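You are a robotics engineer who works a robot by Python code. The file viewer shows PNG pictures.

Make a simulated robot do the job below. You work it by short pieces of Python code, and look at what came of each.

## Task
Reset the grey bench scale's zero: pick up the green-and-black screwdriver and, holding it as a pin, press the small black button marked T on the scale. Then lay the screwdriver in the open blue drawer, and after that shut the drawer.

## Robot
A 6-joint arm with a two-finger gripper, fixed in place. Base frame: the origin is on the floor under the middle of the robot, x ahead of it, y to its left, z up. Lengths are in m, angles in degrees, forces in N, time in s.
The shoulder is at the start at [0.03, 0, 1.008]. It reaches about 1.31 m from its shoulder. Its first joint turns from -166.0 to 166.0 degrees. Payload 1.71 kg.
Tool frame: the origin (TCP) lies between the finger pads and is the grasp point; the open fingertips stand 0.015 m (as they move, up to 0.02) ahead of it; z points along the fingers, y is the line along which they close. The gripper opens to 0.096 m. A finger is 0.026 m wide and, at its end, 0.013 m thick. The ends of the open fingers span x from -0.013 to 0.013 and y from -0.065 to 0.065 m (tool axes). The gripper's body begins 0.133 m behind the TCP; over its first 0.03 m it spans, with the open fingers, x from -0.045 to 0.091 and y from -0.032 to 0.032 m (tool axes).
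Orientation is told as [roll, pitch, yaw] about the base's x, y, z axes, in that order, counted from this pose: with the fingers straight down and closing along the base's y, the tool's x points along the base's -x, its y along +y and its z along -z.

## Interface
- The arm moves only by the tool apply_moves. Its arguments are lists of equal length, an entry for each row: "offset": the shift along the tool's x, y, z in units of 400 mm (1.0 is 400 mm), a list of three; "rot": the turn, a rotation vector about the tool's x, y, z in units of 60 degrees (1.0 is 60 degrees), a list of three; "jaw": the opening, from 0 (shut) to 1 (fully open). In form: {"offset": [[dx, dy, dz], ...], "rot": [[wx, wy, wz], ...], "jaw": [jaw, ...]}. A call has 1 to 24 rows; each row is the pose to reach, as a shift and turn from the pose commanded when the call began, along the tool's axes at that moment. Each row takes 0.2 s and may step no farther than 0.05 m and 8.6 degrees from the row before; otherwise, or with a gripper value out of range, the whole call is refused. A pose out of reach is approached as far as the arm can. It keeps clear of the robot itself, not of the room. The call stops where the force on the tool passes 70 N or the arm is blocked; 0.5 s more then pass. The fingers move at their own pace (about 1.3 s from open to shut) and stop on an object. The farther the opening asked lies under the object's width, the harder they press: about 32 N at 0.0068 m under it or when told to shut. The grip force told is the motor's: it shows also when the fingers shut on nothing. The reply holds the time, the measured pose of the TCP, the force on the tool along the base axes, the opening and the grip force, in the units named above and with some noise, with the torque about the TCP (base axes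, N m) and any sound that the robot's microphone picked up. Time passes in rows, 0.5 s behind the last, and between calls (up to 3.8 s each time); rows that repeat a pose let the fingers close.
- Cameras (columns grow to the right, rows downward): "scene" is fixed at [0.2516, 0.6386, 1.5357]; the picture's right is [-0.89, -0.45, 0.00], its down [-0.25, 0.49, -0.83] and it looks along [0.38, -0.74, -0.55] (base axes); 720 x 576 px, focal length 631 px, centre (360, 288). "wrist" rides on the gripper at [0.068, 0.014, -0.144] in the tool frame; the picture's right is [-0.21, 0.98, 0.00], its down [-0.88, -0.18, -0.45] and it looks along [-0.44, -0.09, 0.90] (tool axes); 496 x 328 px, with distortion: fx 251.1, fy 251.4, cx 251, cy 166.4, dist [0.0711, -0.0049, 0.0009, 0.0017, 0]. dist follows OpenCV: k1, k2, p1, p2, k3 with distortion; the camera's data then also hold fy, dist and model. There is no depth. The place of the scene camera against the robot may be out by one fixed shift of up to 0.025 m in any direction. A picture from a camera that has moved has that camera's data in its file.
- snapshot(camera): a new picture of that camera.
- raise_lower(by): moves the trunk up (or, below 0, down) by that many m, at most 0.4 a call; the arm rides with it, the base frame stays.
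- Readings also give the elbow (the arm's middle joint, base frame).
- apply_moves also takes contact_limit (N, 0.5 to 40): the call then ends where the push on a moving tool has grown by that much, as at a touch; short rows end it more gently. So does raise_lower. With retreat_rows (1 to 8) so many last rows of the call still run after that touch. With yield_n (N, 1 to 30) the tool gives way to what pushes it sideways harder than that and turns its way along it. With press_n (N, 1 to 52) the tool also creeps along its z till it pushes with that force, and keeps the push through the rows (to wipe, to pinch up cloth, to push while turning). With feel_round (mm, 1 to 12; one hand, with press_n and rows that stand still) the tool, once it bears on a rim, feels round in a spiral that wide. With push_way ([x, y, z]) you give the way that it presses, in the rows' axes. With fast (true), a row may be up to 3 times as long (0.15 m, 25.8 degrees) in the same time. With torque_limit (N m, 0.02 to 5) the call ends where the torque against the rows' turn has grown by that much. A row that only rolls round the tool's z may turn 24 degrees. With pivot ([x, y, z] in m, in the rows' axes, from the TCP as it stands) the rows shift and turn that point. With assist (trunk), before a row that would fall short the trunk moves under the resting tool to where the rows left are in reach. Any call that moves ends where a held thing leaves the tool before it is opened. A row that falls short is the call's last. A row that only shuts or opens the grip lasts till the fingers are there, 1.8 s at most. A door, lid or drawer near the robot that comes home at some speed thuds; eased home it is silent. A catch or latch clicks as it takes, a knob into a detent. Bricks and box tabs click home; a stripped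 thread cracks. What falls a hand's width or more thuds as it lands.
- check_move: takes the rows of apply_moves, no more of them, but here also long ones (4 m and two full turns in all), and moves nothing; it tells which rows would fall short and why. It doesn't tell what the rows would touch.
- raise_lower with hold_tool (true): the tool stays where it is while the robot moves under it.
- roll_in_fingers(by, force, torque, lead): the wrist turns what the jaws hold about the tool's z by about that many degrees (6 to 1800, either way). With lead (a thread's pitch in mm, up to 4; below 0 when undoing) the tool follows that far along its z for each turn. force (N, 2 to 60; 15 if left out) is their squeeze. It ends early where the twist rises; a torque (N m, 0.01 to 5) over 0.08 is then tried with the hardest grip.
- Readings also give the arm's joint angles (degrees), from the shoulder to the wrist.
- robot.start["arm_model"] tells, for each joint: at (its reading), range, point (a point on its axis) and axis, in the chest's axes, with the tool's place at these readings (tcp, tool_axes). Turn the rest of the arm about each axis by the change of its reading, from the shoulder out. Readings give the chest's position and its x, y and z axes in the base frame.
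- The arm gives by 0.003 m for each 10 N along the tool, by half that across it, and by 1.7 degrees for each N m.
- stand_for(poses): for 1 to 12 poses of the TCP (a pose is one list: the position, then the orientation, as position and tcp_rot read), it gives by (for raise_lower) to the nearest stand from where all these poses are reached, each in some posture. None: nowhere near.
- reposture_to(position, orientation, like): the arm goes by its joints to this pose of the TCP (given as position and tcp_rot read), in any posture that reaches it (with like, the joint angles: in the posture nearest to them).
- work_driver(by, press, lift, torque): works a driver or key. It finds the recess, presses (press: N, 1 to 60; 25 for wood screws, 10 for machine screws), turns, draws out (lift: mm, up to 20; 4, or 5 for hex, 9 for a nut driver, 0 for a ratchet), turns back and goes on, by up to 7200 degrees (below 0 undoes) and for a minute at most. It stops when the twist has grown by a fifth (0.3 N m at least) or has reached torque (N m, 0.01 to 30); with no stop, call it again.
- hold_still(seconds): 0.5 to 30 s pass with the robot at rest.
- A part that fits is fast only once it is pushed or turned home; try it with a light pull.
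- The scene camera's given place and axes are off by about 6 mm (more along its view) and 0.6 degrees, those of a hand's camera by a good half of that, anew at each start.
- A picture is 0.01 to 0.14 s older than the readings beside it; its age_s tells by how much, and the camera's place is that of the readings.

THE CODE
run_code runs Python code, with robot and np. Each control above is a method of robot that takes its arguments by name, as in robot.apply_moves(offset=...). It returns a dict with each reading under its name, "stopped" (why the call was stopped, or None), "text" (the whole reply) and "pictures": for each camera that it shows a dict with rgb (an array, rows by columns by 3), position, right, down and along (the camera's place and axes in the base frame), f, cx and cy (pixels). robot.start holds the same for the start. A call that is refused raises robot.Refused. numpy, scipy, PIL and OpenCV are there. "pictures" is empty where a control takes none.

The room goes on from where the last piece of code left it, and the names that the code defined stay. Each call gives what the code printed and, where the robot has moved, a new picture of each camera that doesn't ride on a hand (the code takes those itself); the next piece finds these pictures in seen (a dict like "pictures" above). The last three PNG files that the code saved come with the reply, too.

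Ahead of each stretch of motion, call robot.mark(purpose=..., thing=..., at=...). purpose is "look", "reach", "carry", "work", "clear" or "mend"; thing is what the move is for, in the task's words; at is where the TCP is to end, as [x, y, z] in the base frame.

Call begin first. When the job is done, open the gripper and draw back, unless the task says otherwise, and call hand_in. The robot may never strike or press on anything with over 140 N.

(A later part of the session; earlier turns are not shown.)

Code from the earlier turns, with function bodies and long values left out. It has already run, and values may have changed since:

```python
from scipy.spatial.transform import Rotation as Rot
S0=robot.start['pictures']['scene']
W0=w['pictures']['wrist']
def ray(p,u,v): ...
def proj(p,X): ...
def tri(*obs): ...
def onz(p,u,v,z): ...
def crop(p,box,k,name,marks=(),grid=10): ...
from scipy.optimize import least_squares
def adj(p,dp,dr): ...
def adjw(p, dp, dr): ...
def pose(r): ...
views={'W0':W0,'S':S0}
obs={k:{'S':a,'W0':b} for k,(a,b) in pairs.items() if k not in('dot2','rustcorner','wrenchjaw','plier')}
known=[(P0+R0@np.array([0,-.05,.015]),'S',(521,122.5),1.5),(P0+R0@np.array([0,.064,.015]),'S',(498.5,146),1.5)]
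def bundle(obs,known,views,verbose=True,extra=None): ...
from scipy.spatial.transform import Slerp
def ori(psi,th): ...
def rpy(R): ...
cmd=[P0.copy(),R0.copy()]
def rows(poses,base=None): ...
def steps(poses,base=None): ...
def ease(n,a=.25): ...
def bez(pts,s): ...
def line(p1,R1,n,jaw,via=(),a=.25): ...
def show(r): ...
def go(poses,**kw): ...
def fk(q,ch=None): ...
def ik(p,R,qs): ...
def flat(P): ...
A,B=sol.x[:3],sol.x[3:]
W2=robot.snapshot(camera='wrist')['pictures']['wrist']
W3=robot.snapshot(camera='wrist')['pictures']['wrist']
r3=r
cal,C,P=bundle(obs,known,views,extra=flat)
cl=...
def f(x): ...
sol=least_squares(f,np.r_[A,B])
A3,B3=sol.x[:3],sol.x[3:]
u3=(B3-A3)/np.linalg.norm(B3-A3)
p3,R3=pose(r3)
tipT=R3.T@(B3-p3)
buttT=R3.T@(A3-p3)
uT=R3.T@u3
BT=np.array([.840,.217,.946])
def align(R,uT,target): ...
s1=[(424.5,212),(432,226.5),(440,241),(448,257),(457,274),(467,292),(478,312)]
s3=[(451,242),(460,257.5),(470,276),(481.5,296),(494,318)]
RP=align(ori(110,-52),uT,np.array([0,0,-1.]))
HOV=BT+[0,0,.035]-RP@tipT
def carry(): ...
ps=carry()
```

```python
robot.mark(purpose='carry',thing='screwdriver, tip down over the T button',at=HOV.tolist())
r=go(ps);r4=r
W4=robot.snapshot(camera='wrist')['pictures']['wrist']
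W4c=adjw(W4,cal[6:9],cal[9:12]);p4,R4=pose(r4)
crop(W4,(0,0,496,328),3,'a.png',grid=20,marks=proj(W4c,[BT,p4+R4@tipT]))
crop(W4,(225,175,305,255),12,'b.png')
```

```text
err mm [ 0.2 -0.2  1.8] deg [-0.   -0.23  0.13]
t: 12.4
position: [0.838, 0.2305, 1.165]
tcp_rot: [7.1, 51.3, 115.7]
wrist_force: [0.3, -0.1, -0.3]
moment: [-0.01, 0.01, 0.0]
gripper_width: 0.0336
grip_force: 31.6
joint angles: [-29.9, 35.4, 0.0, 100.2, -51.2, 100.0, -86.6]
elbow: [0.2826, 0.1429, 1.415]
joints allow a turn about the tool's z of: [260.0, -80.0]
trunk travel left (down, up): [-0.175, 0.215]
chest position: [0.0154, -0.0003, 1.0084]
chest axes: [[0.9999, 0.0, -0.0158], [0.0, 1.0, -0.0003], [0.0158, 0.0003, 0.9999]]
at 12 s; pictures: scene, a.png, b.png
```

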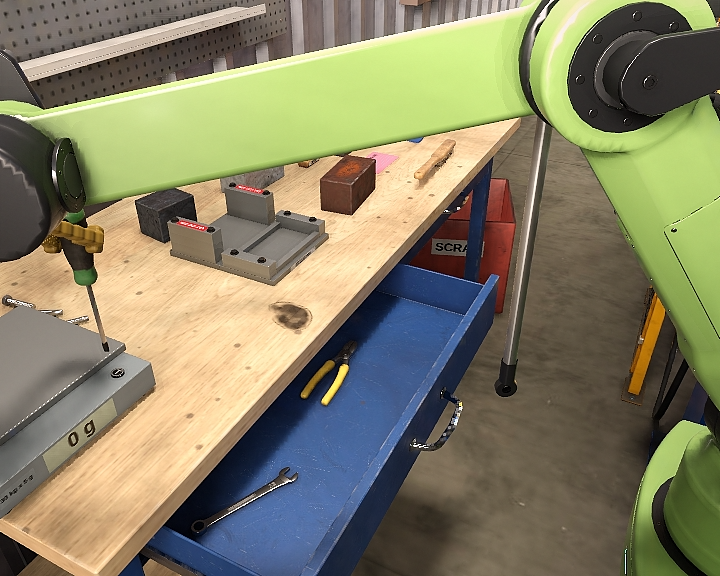

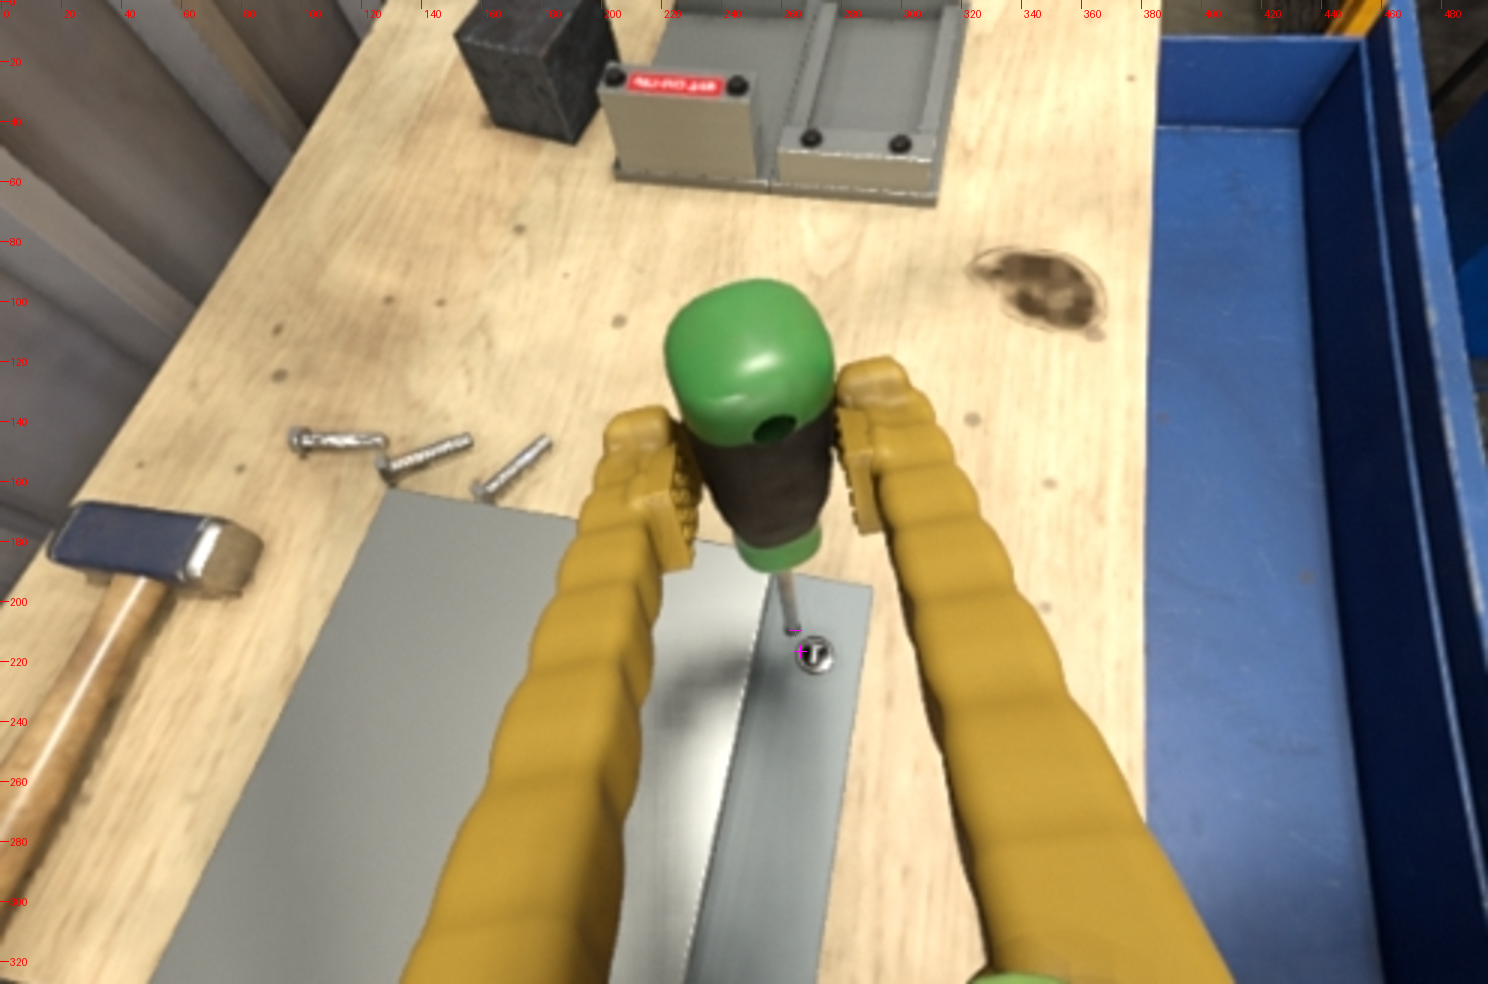

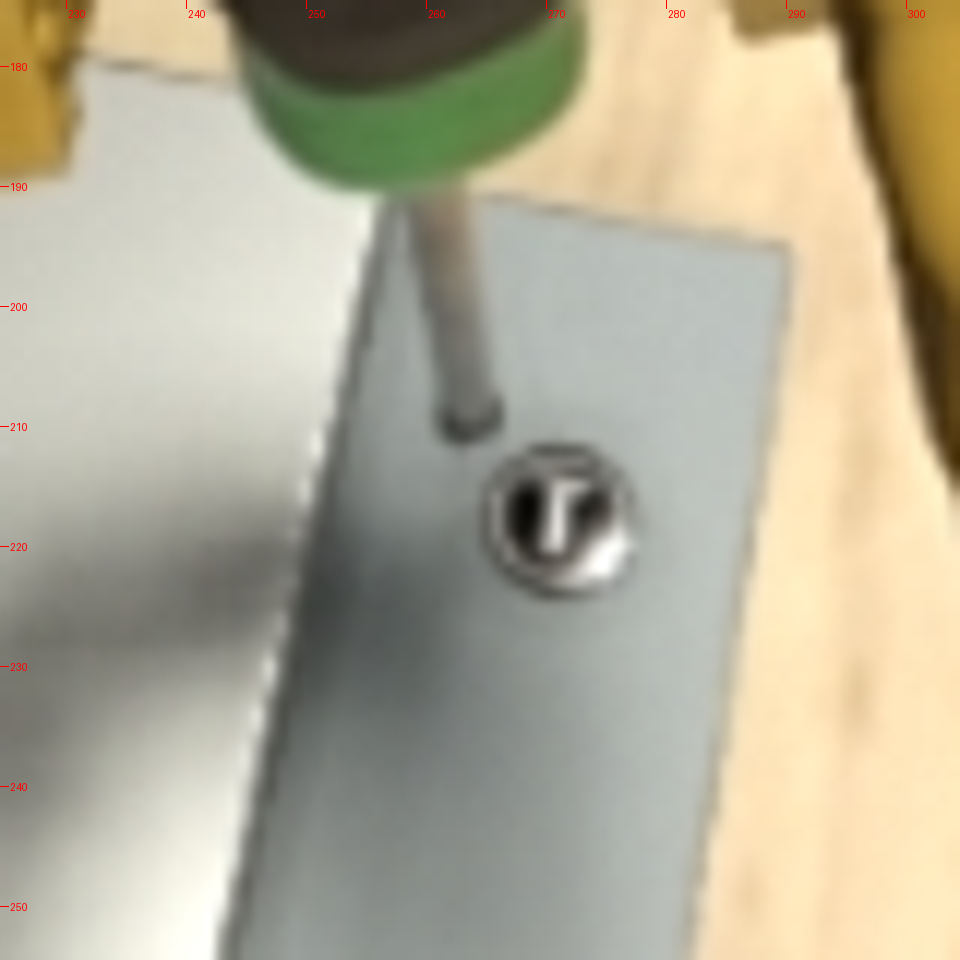

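```python
S4=seen['scene']
crop(S4,(85,330,165,395),14,'a.png')
crop(W4,(180,0,496,170),4,'b.png')
views['W4']=W4
obs['jb1']['W4']=(269.7,45.5);obs['jb2']['W4']=(245.3,27.7);obs['jb3']['W4']=(204.3,25)
obs['knotdot']['W4']=(364.7,110.7);obs['dot1']['W4']=(323.7,139.3);obs['spot2']['W4']=(146.3,100);obs['spot']['W4']=(205.7,106.3);obs['spot3']['W4']=(188,91)
obs['button']={'S':(117.2,371.9),'W4':(271,217.5)}
obs['scorner']={'S':(150.2,362),'W4':(290.5,194.8)}
obs['tip4']={'S':(107,351.5),'W4':(263.4,210.2)}
cal,C,P=bundle(obs,known,views,extra=flat)
print(P['button']-P['tip4'],R4.T@(P['tip4']-p4),R3.T@(P['tip3']-p3))
```

```text
scene [-0.0055  0.0086 -0.0141] [ 0.29  0.05 -0.03] wrist [-0.0011  0.0034 -0.0044] [-0.12 -0.25  0.58] cost 9.2
tip [1.0945 0.0621 0.9036] {'S': [0.0, 0.3], 'W0': [-0.2, -0.1], 'W1': [-0.2, -0.1], 'W2': [0.2, 0.5]}
hole [ 0.9088 -0.0138  0.9301] {'S': [0.1, 0.5], 'W0': [0.1, -0.1], 'W1': [-0.3, -0.3], 'W2': [0.1, 0.3]}
bolt1 [ 0.8408 -0.3088  0.9393] {'S': [0.0, 0.0], 'W0': [0.0, 0.0]}
bolt2 [ 0.9004 -0.3085  0.9395] {'S': [-0.0, -0.0], 'W0': [-0.0, -0.0]}
bolt3 [ 0.9487 -0.309   0.9742] {'S': [-0.0, -0.0], 'W0': [-0.0, -0.0]}
knotdot [ 0.7019 -0.0254  0.899 ] {'S': [0.4, 0.2], 'W0': [0.1, 0.6], 'W4': [-0.0, 0.1]}
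dot1 [0.7687 0.0474 0.8989] {'S': [0.0, -0.2], 'W0': [0.0, -0.1], 'W4': [-0.0, 0.1]}
drcornerTopOut [ 0.4779 -0.408   0.8511] {'S': [0.2, 0.1], 'W0': [0.1, 0.2]}
drcornerTopIn [ 0.4935 -0.4094  0.8511] {'S': [0.1, 0.0], 'W0': [0.0, 0.1]}
hfootR [ 0.4758 -0.1029  0.7964] {'S': [-0.4, -0.1], 'W0': [-0.2, -0.5]}
hfootL [0.4756 0.022  0.7964] {'S': [0.2, 0.1], 'W0': [0.1, 0.2]}
jb1 [ 0.9005 -0.1301  0.9403] {'S': [-0.3, 0.1], 'W1': [-0.1, 0.0], 'W4': [0.2, -0.1]}
jb2 [ 0.9478 -0.13    0.9758] {'S': [-0.2, -0.0], 'W1': [-0.0, -0.0], 'W4': [0.1, -0.0]}
jb3 [ 1.0322 -0.1302  0.9756] {'S': [0.0, -0.1], 'W1': [0.1, -0.2], 'W4': [-0.1, -0.2]}
spot [1.0105 0.0057 0.8989] {'W1': [0.2, -0.2], 'W0': [-0.0, 0.2], 'W2': [-0.2, 0.2], 'W4': [0.1, 0.1]}
spot2 [1.1436 0.0089 0.8991] {'S': [0.1, -0.0], 'W1': [-0.3, -0.0], 'W2': [-0.3, 0.7], 'W3': [0.7, -0.7], 'W4': [-0.2, 0.1]}
spot3 [ 1.0608 -0.0277  0.8991] {'S': [0.1, 0.1], 'W1': [-0.0, -0.0], 'W4': [-0.1, 0.0]}
tip3 [1.0998 0.0531 0.9033] {'S': [-0.1, -0.4], 'W3': [0.1, -0.3]}
hole3 [ 0.9082 -0.0081  0.931 ] {'S': [-0.2, -0.5], 'W3': [0.0, -0.2]}
button [0.8338 0.22   0.953 ] {'S': [-0.0, 0.0], 'W4': [0.0, -0.0]}
scorner [0.8119 0.1808 0.9493] {'S': [0.1, -0.1], 'W4': [-0.1, 0.1]}
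tip4 [0.8431 0.2198 0.9849] {'S': [-0.1, 0.0], 'W4': [0.1, -0.1]}
known [-0.9 -0.1]
known [0.3 0.4]
[-0.00935451  0.00024734 -0.03190845] [-0.13313963 -0.01501485  0.12096878] [-0.13293552 -0.01379323  0.1217228 ]
at 12 s; pictures: a.png, b.png
```

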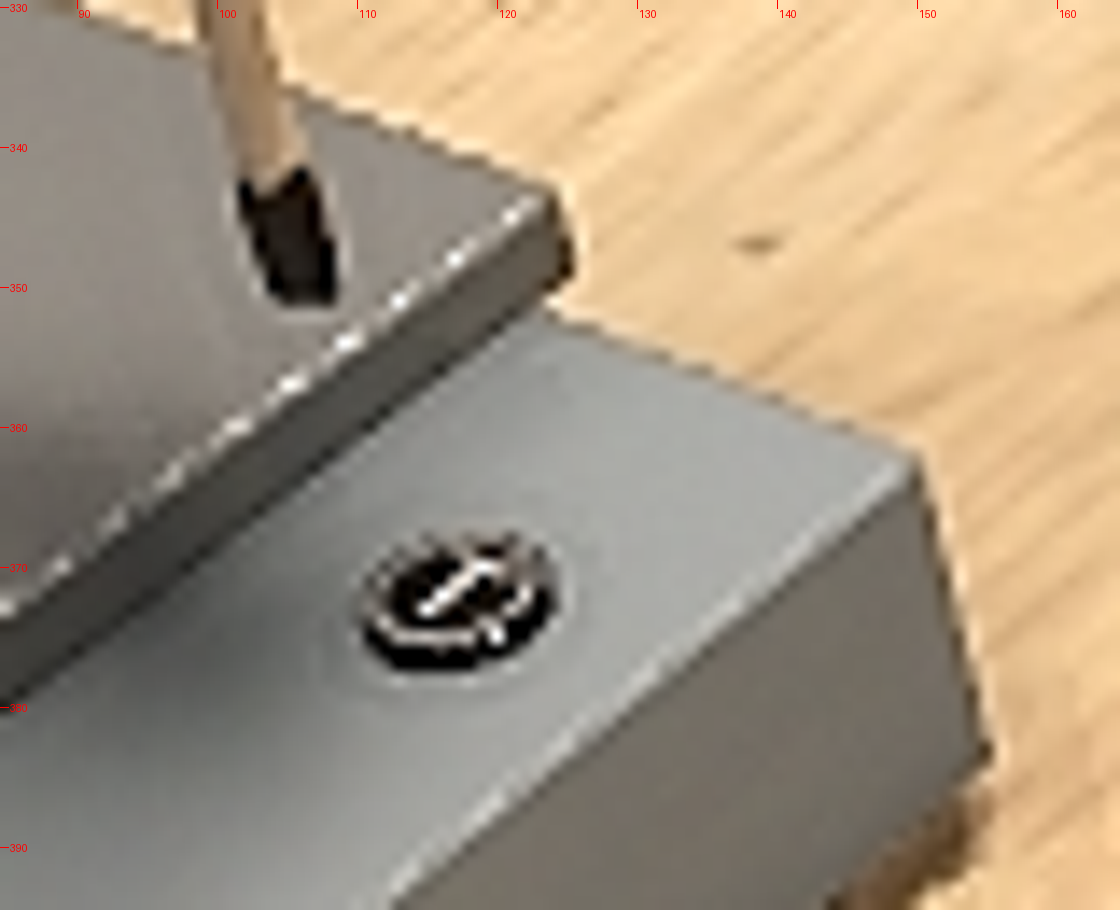

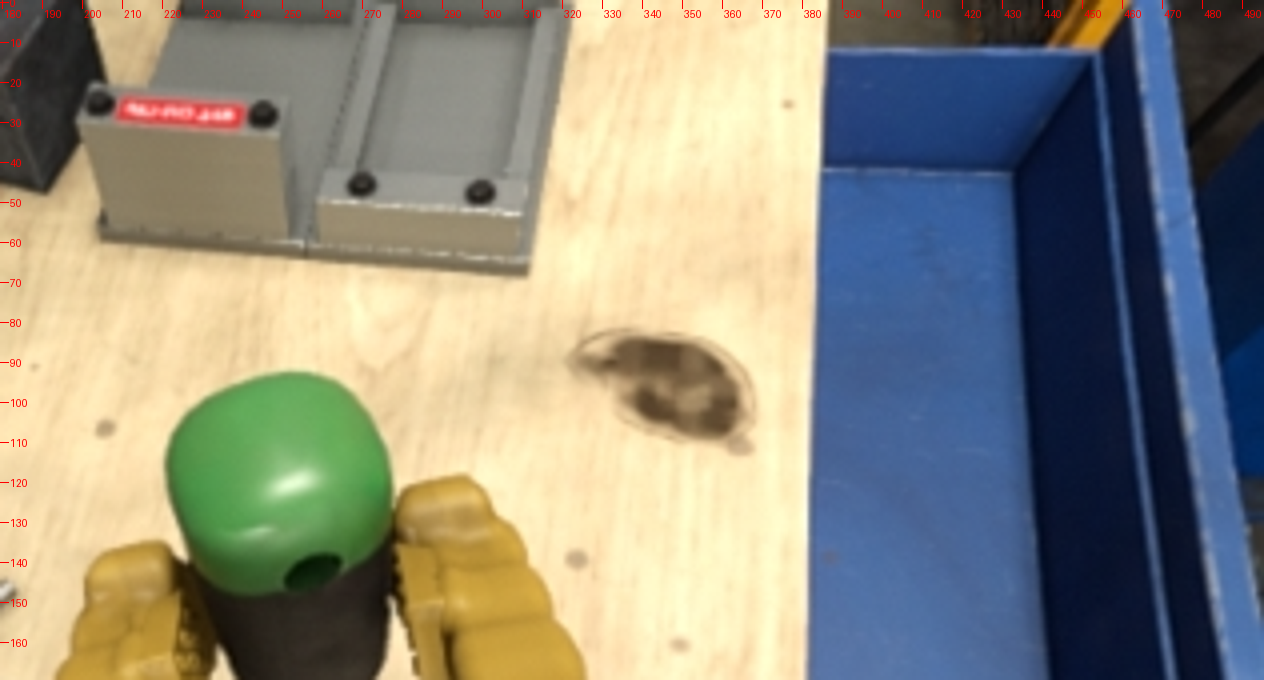

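```python
tp=tri((C['S'],106.4,351),(C['W4'],263.4,210.2))[0];bt=tri((C['S'],116.9,371.6),(C['W4'],270.8,217.3))[0]
d=bt-tp;print(d)
tgt=cmd[0]+d+[0,0,.006]
robot.mark(purpose='reach',thing='T button, with the screwdriver tip',at=tgt.tolist())
ps=line(tgt,RP,5,0.,via=[tgt+[0,0,.014]],a=.4)
r=go(ps);r5=r
W5=robot.snapshot(camera='wrist')['pictures']['wrist']
S5=robot.snapshot(camera='scene')['pictures']['scene']
crop(W5,(240,185,290,235),16,'a.png')
crop(S5,(95,345,140,390),18,'b.png')
```

```text
[-0.00895612 -0.00029513 -0.03282884]
err mm [-0.2 -0.5  2.7] deg [ 0.02 -0.29  0.11]
t: 13.6
position: [0.8286, 0.2299, 1.1391]
tcp_rot: [7.0, 51.3, 115.6]
wrist_force: [0.0, 0.3, -0.4]
moment: [-0.02, 0.02, -0.03]
gripper_width: 0.0334
grip_force: 31.5
joint angles: [-30.2, 35.1, 0.0, 103.7, -51.2, 100.2, -86.4]
elbow: [0.2792, 0.1442, 1.4127]
joints allow a turn about the tool's z of: [260.0, -80.0]
trunk travel left (down, up): [-0.175, 0.215]
chest position: [0.0154, -0.0004, 1.0084]
chest axes: [[0.9999, 0.0, -0.0159], [0.0, 1.0, -0.0001], [0.0159, 0.0001, 0.9999]]
at 14 s; pictures: scene, a.png, b.png
```

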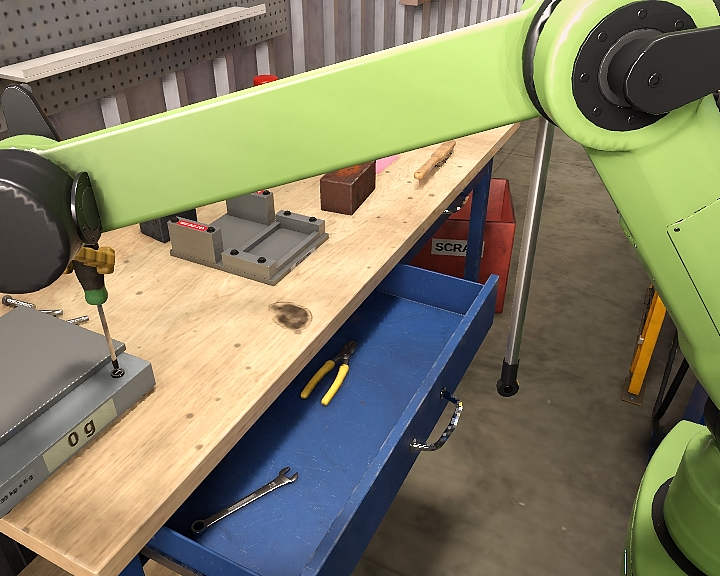

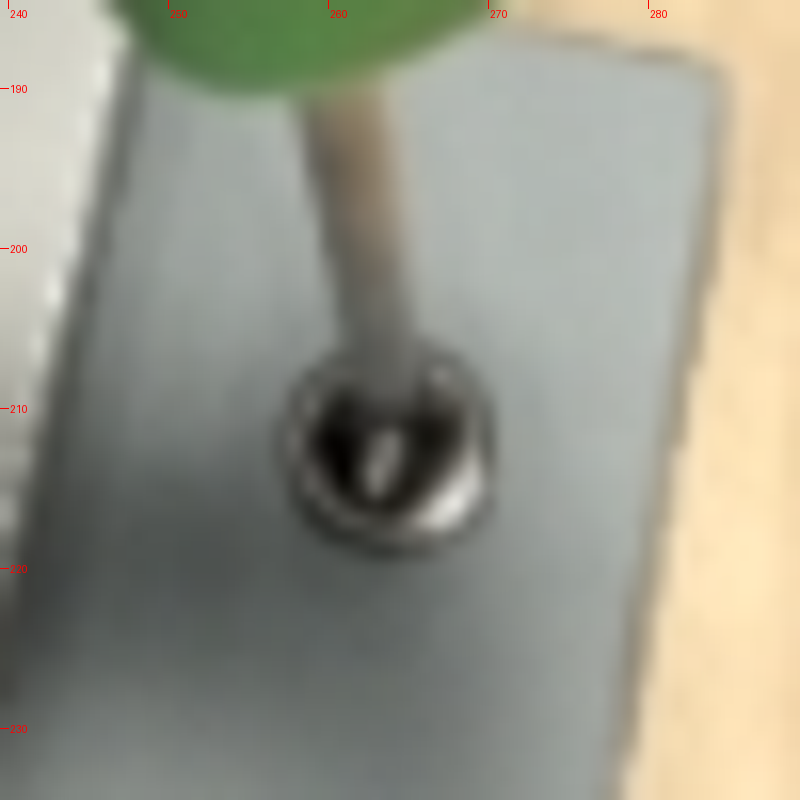

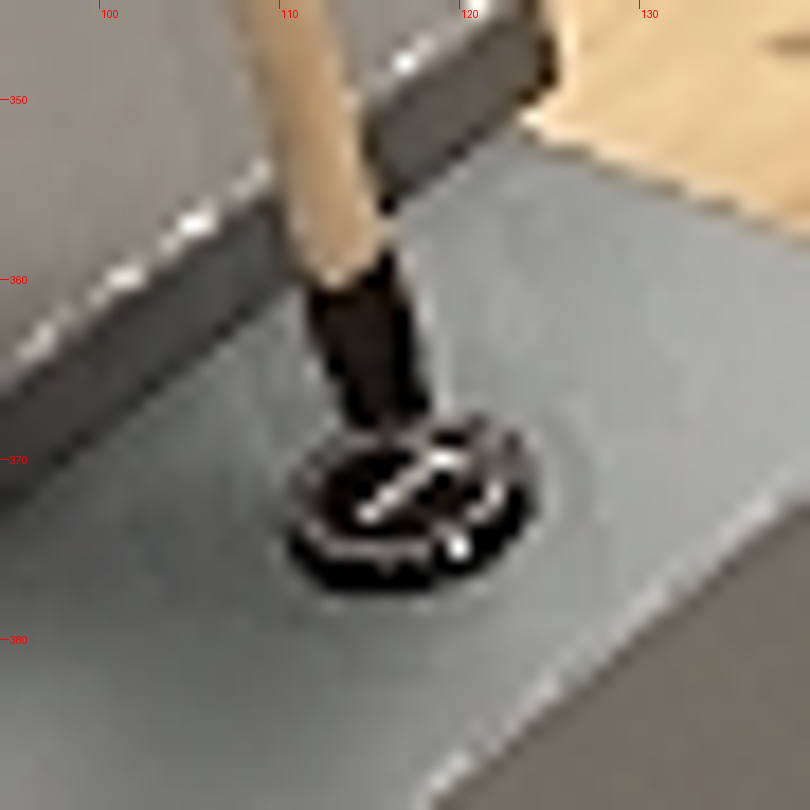

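```python
p0=cmd[0].copy()
robot.mark(purpose='work',thing='press the T button with the screwdriver tip',at=(p0+[0,0,-.011]).tolist())
ps=[(p0+[0,0,-z],RP,0.) for z in (.002,.004,.0055,.007,.0085,.010,.0112,.0124,.0136,.0148,.016)]
r=go(ps,contact_limit=8);r6=r
W6=robot.snapshot(camera='wrist')['pictures']['wrist']
S6=robot.snapshot(camera='scene')['pictures']['scene']
crop(W6,(240,185,290,235),16,'a.png')
crop(S6,(95,345,140,390),18,'b.png')
```

```text
t: 15.7
position: [0.828, 0.2312, 1.1293]
tcp_rot: [7.0, 51.4, 115.3]
wrist_force: [-0.4, -0.5, 2.3]
moment: [-0.05, -0.02, -0.03]
gripper_width: 0.0334
grip_force: 31.7
joint angles: [-30.2, 35.4, 0.0, 104.7, -51.2, 100.2, -86.4]
elbow: [0.2806, 0.1428, 1.4142]
joints allow a turn about the tool's z of: [260.0, -80.0]
trunk travel left (down, up): [-0.175, 0.215]
chest position: [0.0152, -0.0005, 1.0084]
chest axes: [[0.9999, 0.0, -0.0157], [0.0, 1.0, 0.0], [0.0157, 0.0, 0.9999]]
heard: click
stopped in row 8: the force on the tool changed by as much as was asked; the commanded pose now lies on the row's line, as far along as the tool got
at 16 s; pictures: scene, a.png, b.png
```

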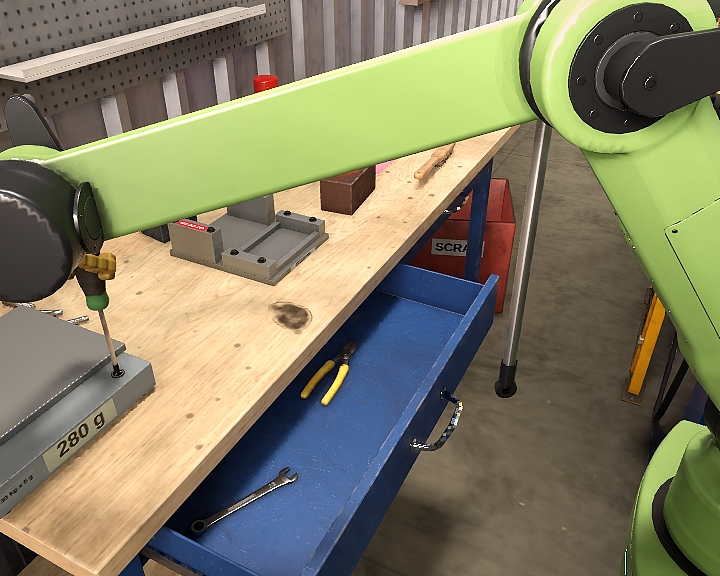

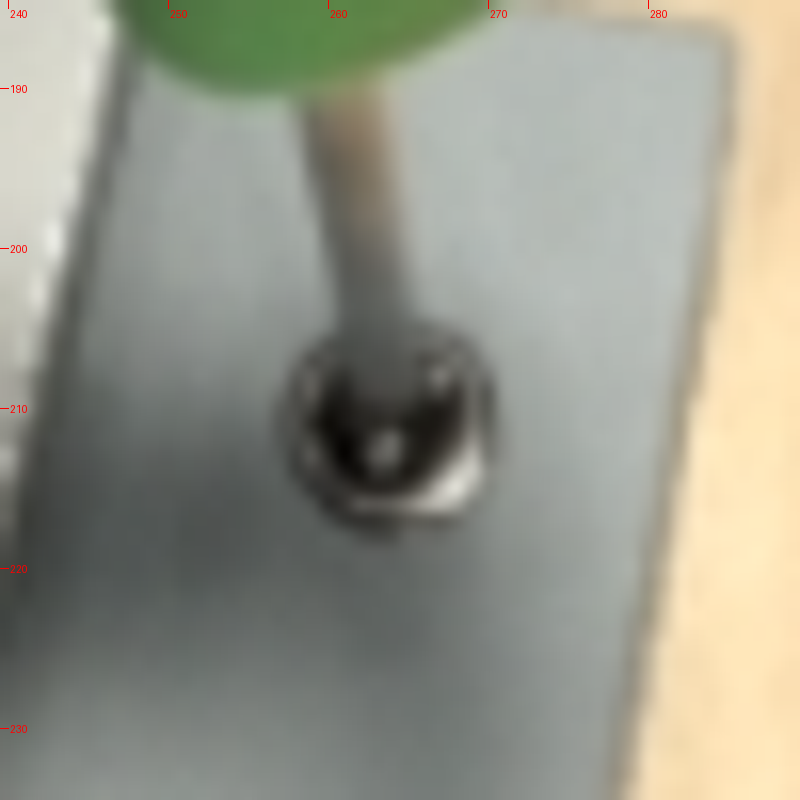

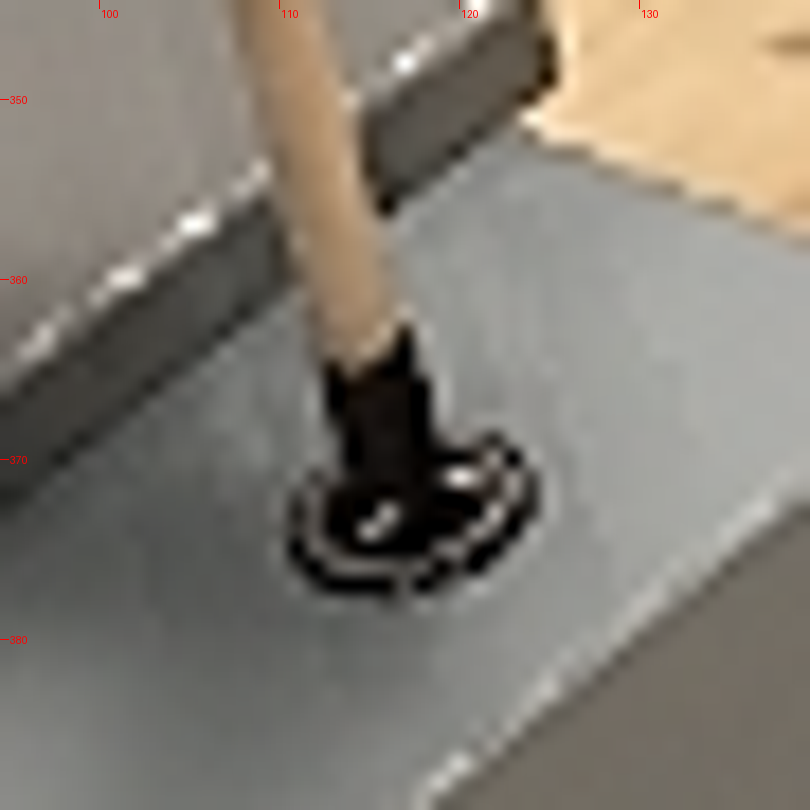

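```python
cmd[0]=np.array([p0[0],p0[1],r6['position'][2]-.0022]);cmd[1]=RP.copy()
tgt=cmd[0]+[0,0,.04]
robot.mark(purpose='clear',thing='screwdriver tip off the T button',at=tgt.tolist())
r=go(line(tgt,RP,4,0.,a=.45));r7=r
W7=robot.snapshot(camera='wrist')['pictures']['wrist']
S7=robot.snapshot(camera='scene')['pictures']['scene']
crop(S7,(20,330,170,490),6,'a.png')
crop(W7,(330,0,496,328),4,'b.png')
crop(S7,(130,250,520,576),3,'c.png',grid=20)
```

```text
err mm [ 1.3 -0.1  1.6] deg [ 0.11 -0.25  0.01]
t: 16.9
position: [0.8301, 0.2303, 1.1687]
tcp_rot: [7.0, 51.2, 115.5]
wrist_force: [-0.3, -0.6, -1.3]
moment: [0.01, -0.03, 0.01]
gripper_width: 0.0334
grip_force: 31.7
joint angles: [-30.2, 34.4, 0.0, 100.3, -51.1, 100.2, -86.4]
elbow: [0.2735, 0.1421, 1.4206]
joints allow a turn about the tool's z of: [260.0, -80.0]
trunk travel left (down, up): [-0.175, 0.215]
chest position: [0.0154, -0.0005, 1.0084]
chest axes: [[0.9999, 0.0, -0.0159], [0.0, 1.0, 0.0], [0.0159, 0.0, 0.9999]]
at 17 s; pictures: scene, a.png, b.png, c.png
```

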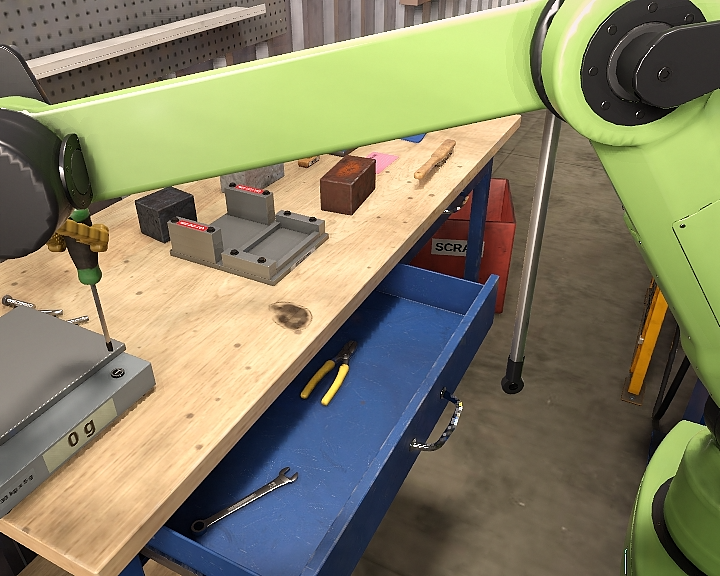

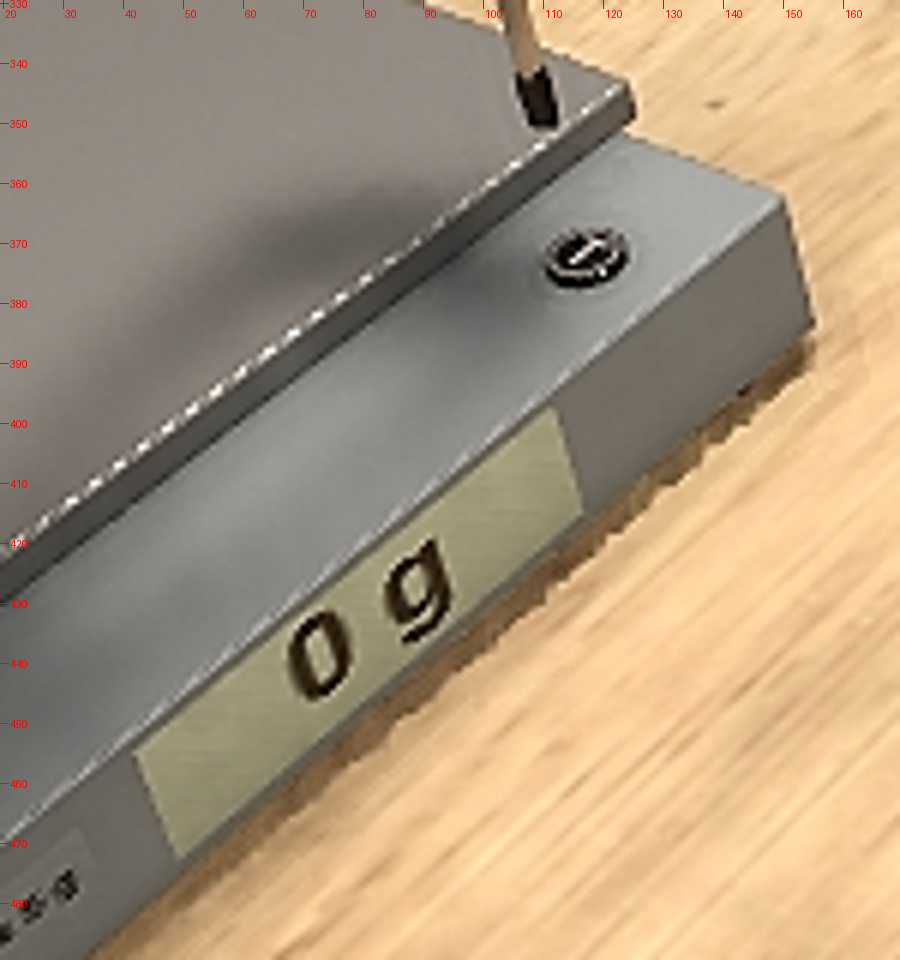

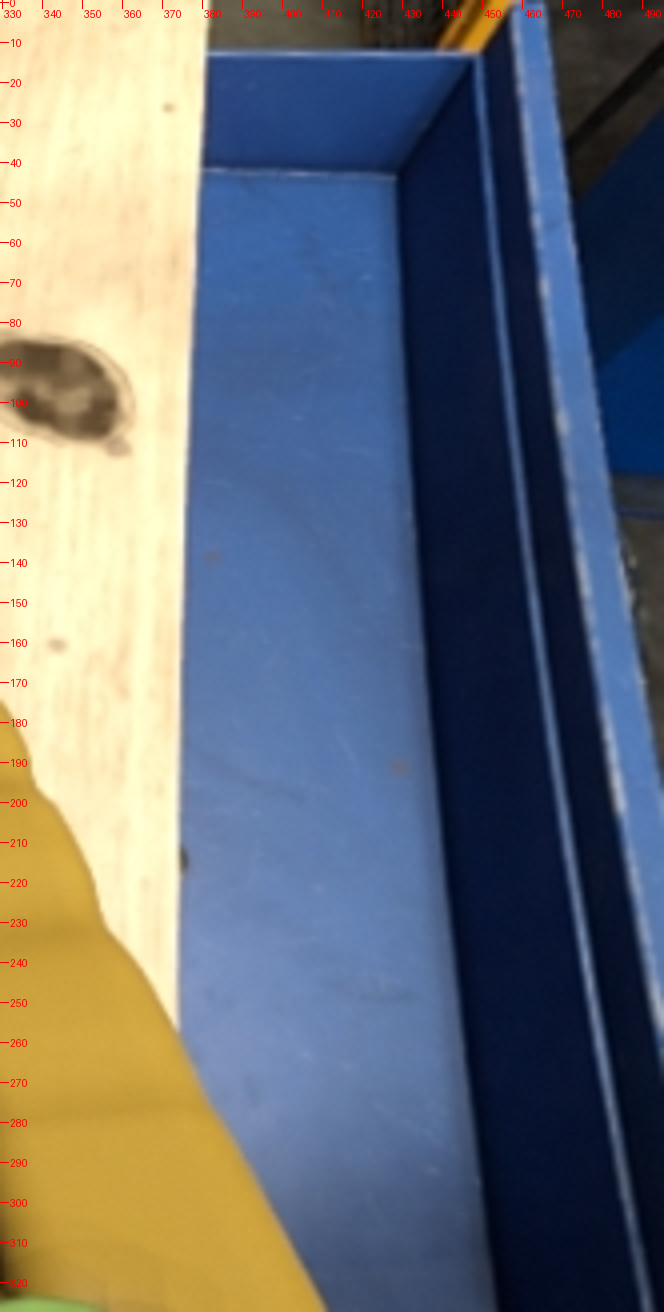

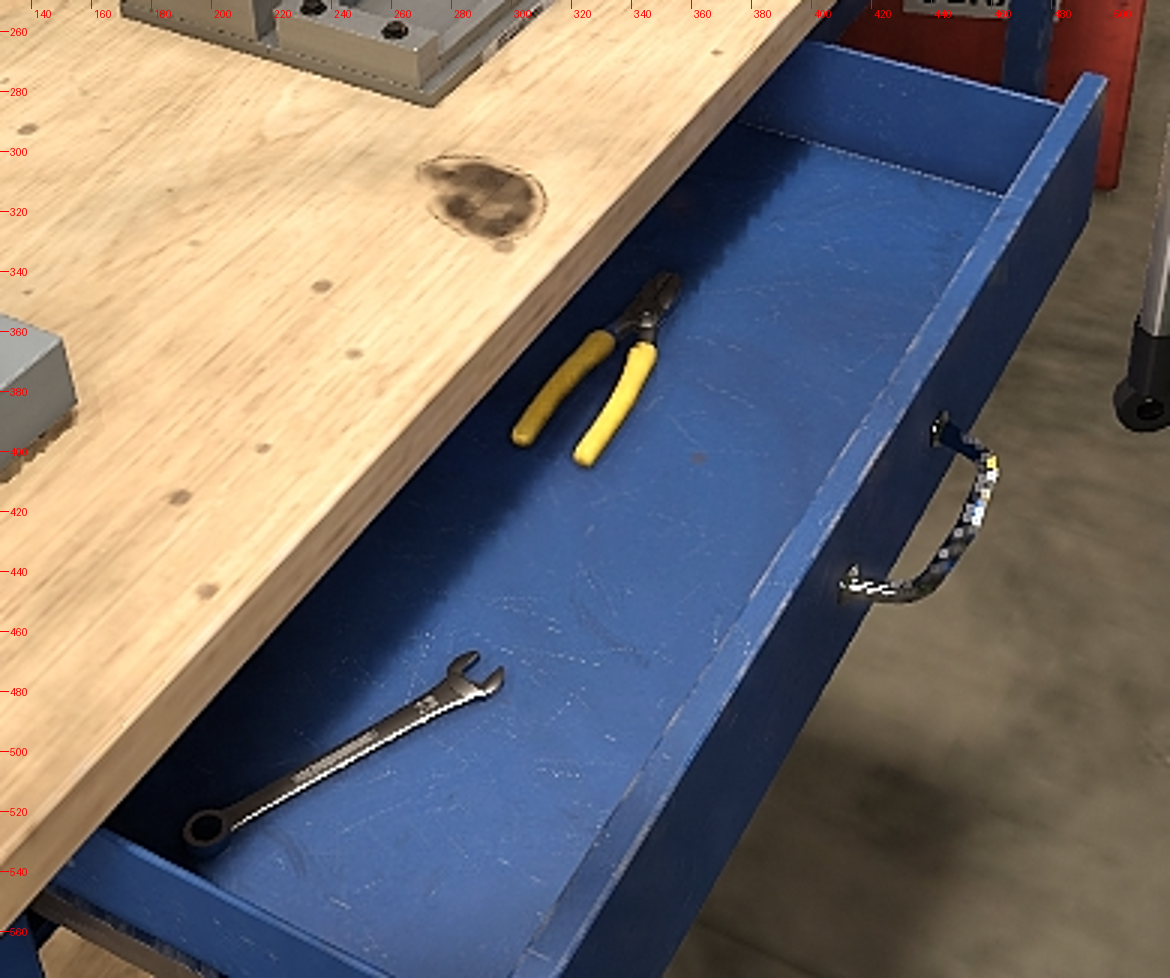

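```python
W7c=adjw(W7,cal[6:9],cal[9:12])
print('floor spot',tri((C['S'],362.5,402.2),(W7c,382.5,138.7)))
print('wrench jaw tip',tri((C['S'],296.5,472.5),(C['W0'],433.5,104.5)),tri((C['S'],288,467.5),(C['W0'],432,112.5)))
print('plier',tri((C['S'],353,341.5),(C['W0'],300,160)))
print('box top corner',tri((C['S'],483,284.3),(W7c,448.5,12.7),(C['W0'],198.5,110.5)))
print('floor corner',tri((W7c,428.5,43),(C['W0'],208.5,109.5)))
zf=tri((C['S'],362.5,402.2),(W7c,382.5,138.7))[0][2]
for n,uv in [('floor far edge a',(400,296.5)),('floor far edge b',(463,315)),('plier h1',(324,403)),('plier h2',(303,396)),('plier jaw',(353,341.5)),('wr jaw',(296.5,473)),('wr ring',(198,526))]:
    print(n,onz(C['S'],*uv,zf).round(3))
for uv in[(428.5,43),(432,120),(438.5,190),(453,325)]: print('floor front edge',onz(W7c,*uv,zf).round(3))
for uv in[(381,2),(376,130),(374,250)]: print('bench edge',onz(W7c,*uv,.899).round(3))
for uv in[(458,5),(470,135),(484,205)]: print('front panel inner top',onz(W7c,*uv,.851).round(3))
for uv in[(165,527),(258,573)]: print('near wall top',onz(C['S'],*uv,.83).round(3))
print('handle bar',tri((C['S'],456.5,424),(C['W0'],371,31)))
print('handle corners',tri((C['S'],459.5,404),(C['W0'],342,44)),tri((C['S'],436,447),(C['W0'],400,26.5)))
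crop(S0,(380,150,520,300),7,'a.png')
crop(S0,(60,470,260,576),6,'b.png')
crop(W0,(0,120,240,250),5,'c.png')
```

```text
floor spot (array([ 0.60793022, -0.07195806,  0.74574514]), [0.0014, 0.0014])
wrench jaw tip (array([0.62636801, 0.11459801, 0.74786812]), [0.0018, 0.0018]) (array([0.64386541, 0.11259507, 0.74853191]), [0.0009, 0.0009])
plier (array([ 0.69494954, -0.20184115,  0.75525762]), [0.0002, 0.0002])
box top corner (array([ 0.50061577, -0.39876303,  0.83174477]), [0.0045, 0.0021, 0.0029])
floor corner (array([ 0.50961123, -0.39104266,  0.76033507]), [0.0065, 0.0065])
floor far edge a [ 0.682 -0.397  0.746]
floor far edge b [ 0.537 -0.394  0.746]
plier h1 [ 0.667 -0.038  0.746]
plier h2 [ 0.708 -0.036  0.746]
plier jaw [ 0.701 -0.212  0.746]
wr jaw [0.629 0.114 0.746]
wr ring [0.704 0.257 0.746]
floor front edge [ 0.498 -0.403  0.746]
floor front edge [ 0.499 -0.143  0.746]
floor front edge [0.497 0.04  0.746]
floor front edge [0.499 0.291 0.746]
bench edge [ 0.673 -0.338  0.899]
bench edge [0.671 0.011 0.899]
bench edge [0.671 0.223 0.899]
front panel inner top [ 0.49  -0.4    0.851]
front panel inner top [ 0.495 -0.034  0.851]
front panel inner top [0.491 0.103 0.851]
near wall top [0.69  0.319 0.83 ]
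near wall top [0.55  0.318 0.83 ]
handle bar (array([ 0.43272848, -0.04381089,  0.79940355]), [0.0021, 0.0021])
handle corners (array([ 0.44368226, -0.09449766,  0.79277707]), [0.0006, 0.0006]) (array([0.44205975, 0.01010488, 0.79443377]), [0.0012, 0.0012])
at 17 s; pictures: a.png, b.png, c.png
```

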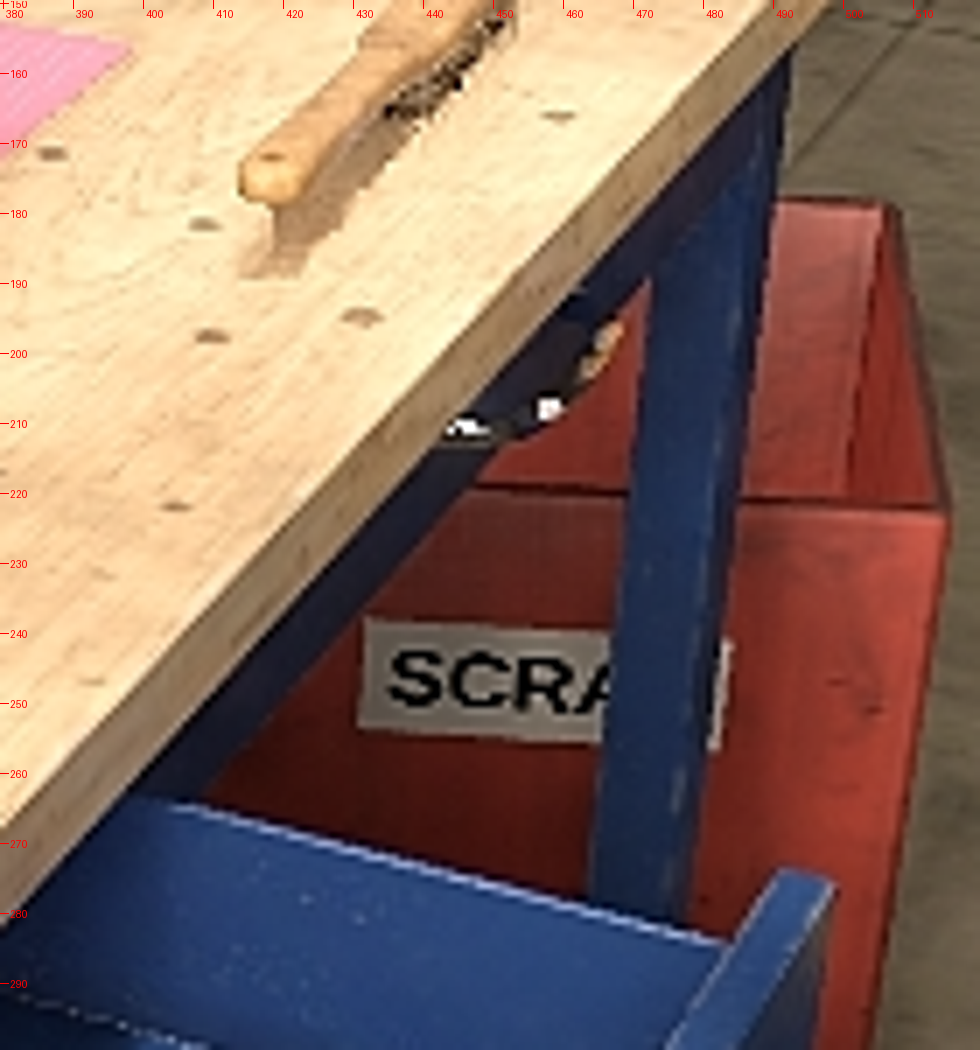

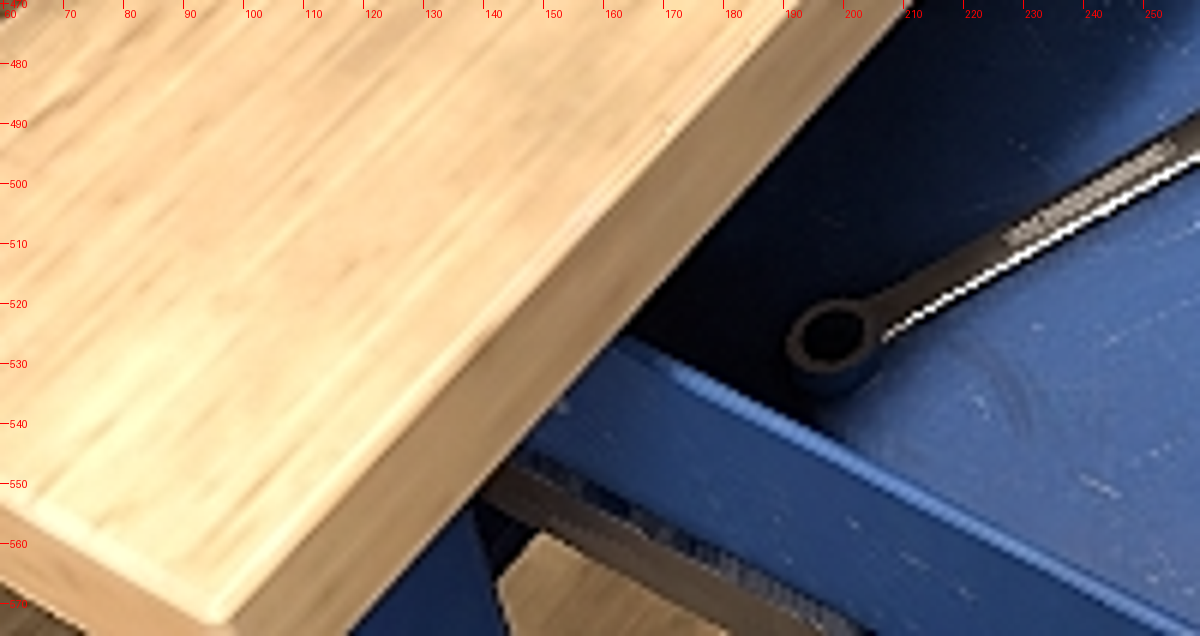

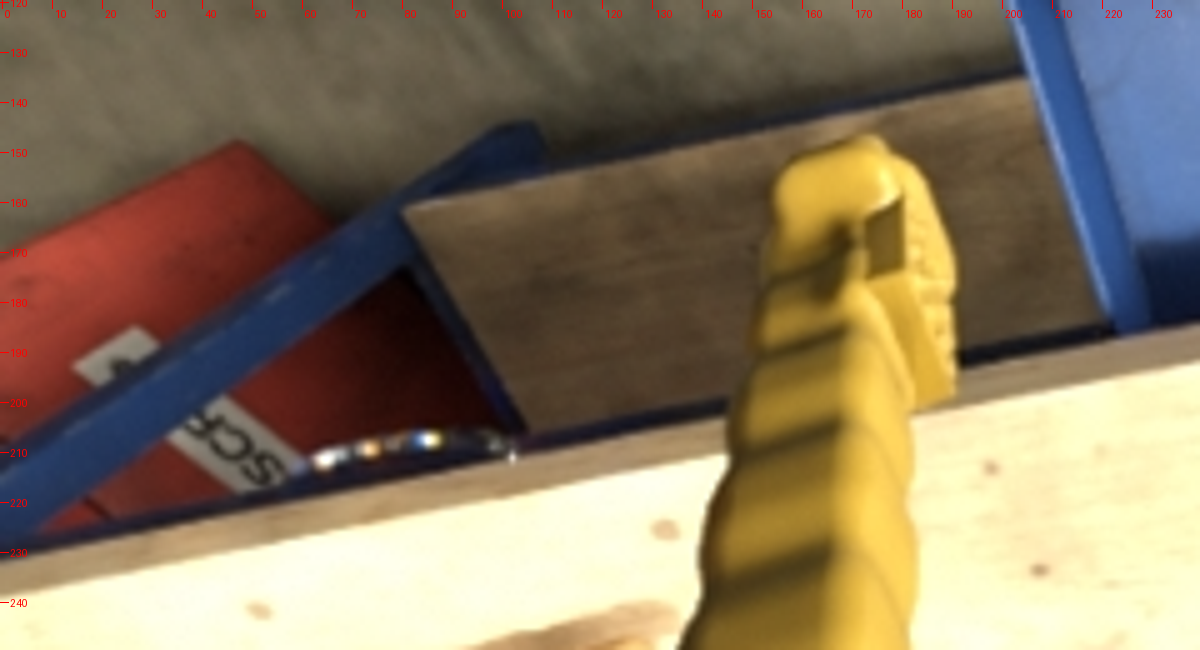

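```python
RD=ori(91,35)
DZ=.745+(.9262-.899)
D=np.array([.578,-.11,DZ]);DH=D+[0,0,.016]
def carry2():
    p0,r0=cmd;sl=Slerp([0,1],Rot.from_matrix([r0,RD]));out=[]
    for s in ease(24,.22):
        p=bez([p0,np.array([.70,.10,1.20]),np.array([.565,-.11,1.10]),np.array([.578,-.11,.98]),DH],s)
        k=np.clip(s/.76,0,1);k=.6*k+.4*(3*k*k-2*k**3)
        out.append((p,sl(min(k,1)).as_matrix(),0.))
    return out
ps=carry2()
print(steps(ps).max(0))
for p,R,j in ps: print(p.round(3),'tip',(p+R@tipT).round(3),'wrist',(p-.252*R[:,2]).round(3),'cam',(p+R@[.091,.014,-.14]).round(3))
print(robot.check_move(**rows(ps))['text'])
```

```text
[0.0381033  6.95879558]
[0.825 0.227 1.168] tip [0.827 0.214 0.986] wrist [0.77  0.415 1.326] cam [0.806 0.274 1.328]
[0.814 0.215 1.17 ] tip [0.815 0.208 0.988] wrist [0.761 0.399 1.334] cam [0.796 0.259 1.331]
[0.797 0.196 1.172] tip [0.797 0.198 0.99 ] wrist [0.747 0.373 1.345] cam [0.78  0.232 1.335]
[0.775 0.172 1.173] tip [0.773 0.186 0.991] wrist [0.729 0.336 1.358] cam [0.761 0.196 1.338]
[0.751 0.143 1.17 ] tip [0.748 0.174 0.99 ] wrist [0.711 0.292 1.37 ] cam [0.739 0.153 1.337]
[0.728 0.114 1.165] tip [0.722 0.163 0.989] wrist [0.693 0.242 1.379] cam [0.718 0.107 1.332]
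[0.705 0.085 1.156] tip [0.699 0.153 0.987] wrist [0.677 0.19  1.384] cam [0.698 0.061 1.322]
[0.684 0.057 1.145] tip [0.677 0.144 0.985] wrist [0.662 0.136 1.383] cam [0.679 0.014 1.307]
[0.665 0.031 1.132] tip [0.658 0.136 0.983] wrist [0.649 0.082 1.378] cam [ 0.661 -0.03   1.288]
[0.648 0.006 1.117] tip [0.641 0.128 0.981] wrist [0.636 0.029 1.367] cam [ 0.644 -0.073  1.264]
[ 0.633 -0.016  1.099] tip [0.627 0.121 0.978] wrist [ 0.626 -0.023  1.351] cam [ 0.629 -0.112  1.237]
[ 0.619 -0.036  1.08 ] tip [0.615 0.114 0.975] wrist [ 0.616 -0.071  1.329] cam [ 0.616 -0.147  1.206]
[ 0.608 -0.054  1.059] tip [0.606 0.107 0.971] wrist [ 0.607 -0.116  1.303] cam [ 0.603 -0.177  1.172]
[ 0.599 -0.069  1.036] tip [0.6   0.1   0.965] wrist [ 0.6   -0.155  1.272] cam [ 0.593 -0.203  1.136]
[ 0.591 -0.081  1.011] tip [0.595 0.093 0.957] wrist [ 0.593 -0.189  1.239] cam [ 0.584 -0.224  1.098]
[ 0.586 -0.091  0.985] tip [0.592 0.087 0.945] wrist [ 0.588 -0.218  1.203] cam [ 0.577 -0.241  1.06 ]
[ 0.582 -0.099  0.957] tip [0.591 0.082 0.929] wrist [ 0.585 -0.24   1.165] cam [ 0.571 -0.253  1.022]
[ 0.58  -0.104  0.927] tip [0.589 0.077 0.902] wrist [ 0.582 -0.248  1.134] cam [ 0.568 -0.259  0.99 ]
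[ 0.578 -0.107  0.896] tip [0.587 0.074 0.871] wrist [ 0.581 -0.252  1.103] cam [ 0.567 -0.262  0.959]
[ 0.578 -0.109  0.864] tip [0.587 0.072 0.839] wrist [ 0.58  -0.254  1.071] cam [ 0.567 -0.264  0.927]
[ 0.578 -0.11   0.834] tip [0.587 0.071 0.809] wrist [ 0.58  -0.254  1.041] cam [ 0.567 -0.265  0.897]
[ 0.578 -0.11   0.81 ] tip [0.587 0.071 0.785] wrist [ 0.58  -0.254  1.016] cam [ 0.567 -0.265  0.872]
[ 0.578 -0.11   0.794] tip [0.587 0.071 0.769] wrist [ 0.581 -0.255  1.   ] cam [ 0.567 -0.265  0.856]
[ 0.578 -0.11   0.788] tip [0.587 0.071 0.763] wrist [ 0.581 -0.255  0.995] cam [ 0.567 -0.265  0.851]
every row is in reach
at 17 s; pictures: scene
```

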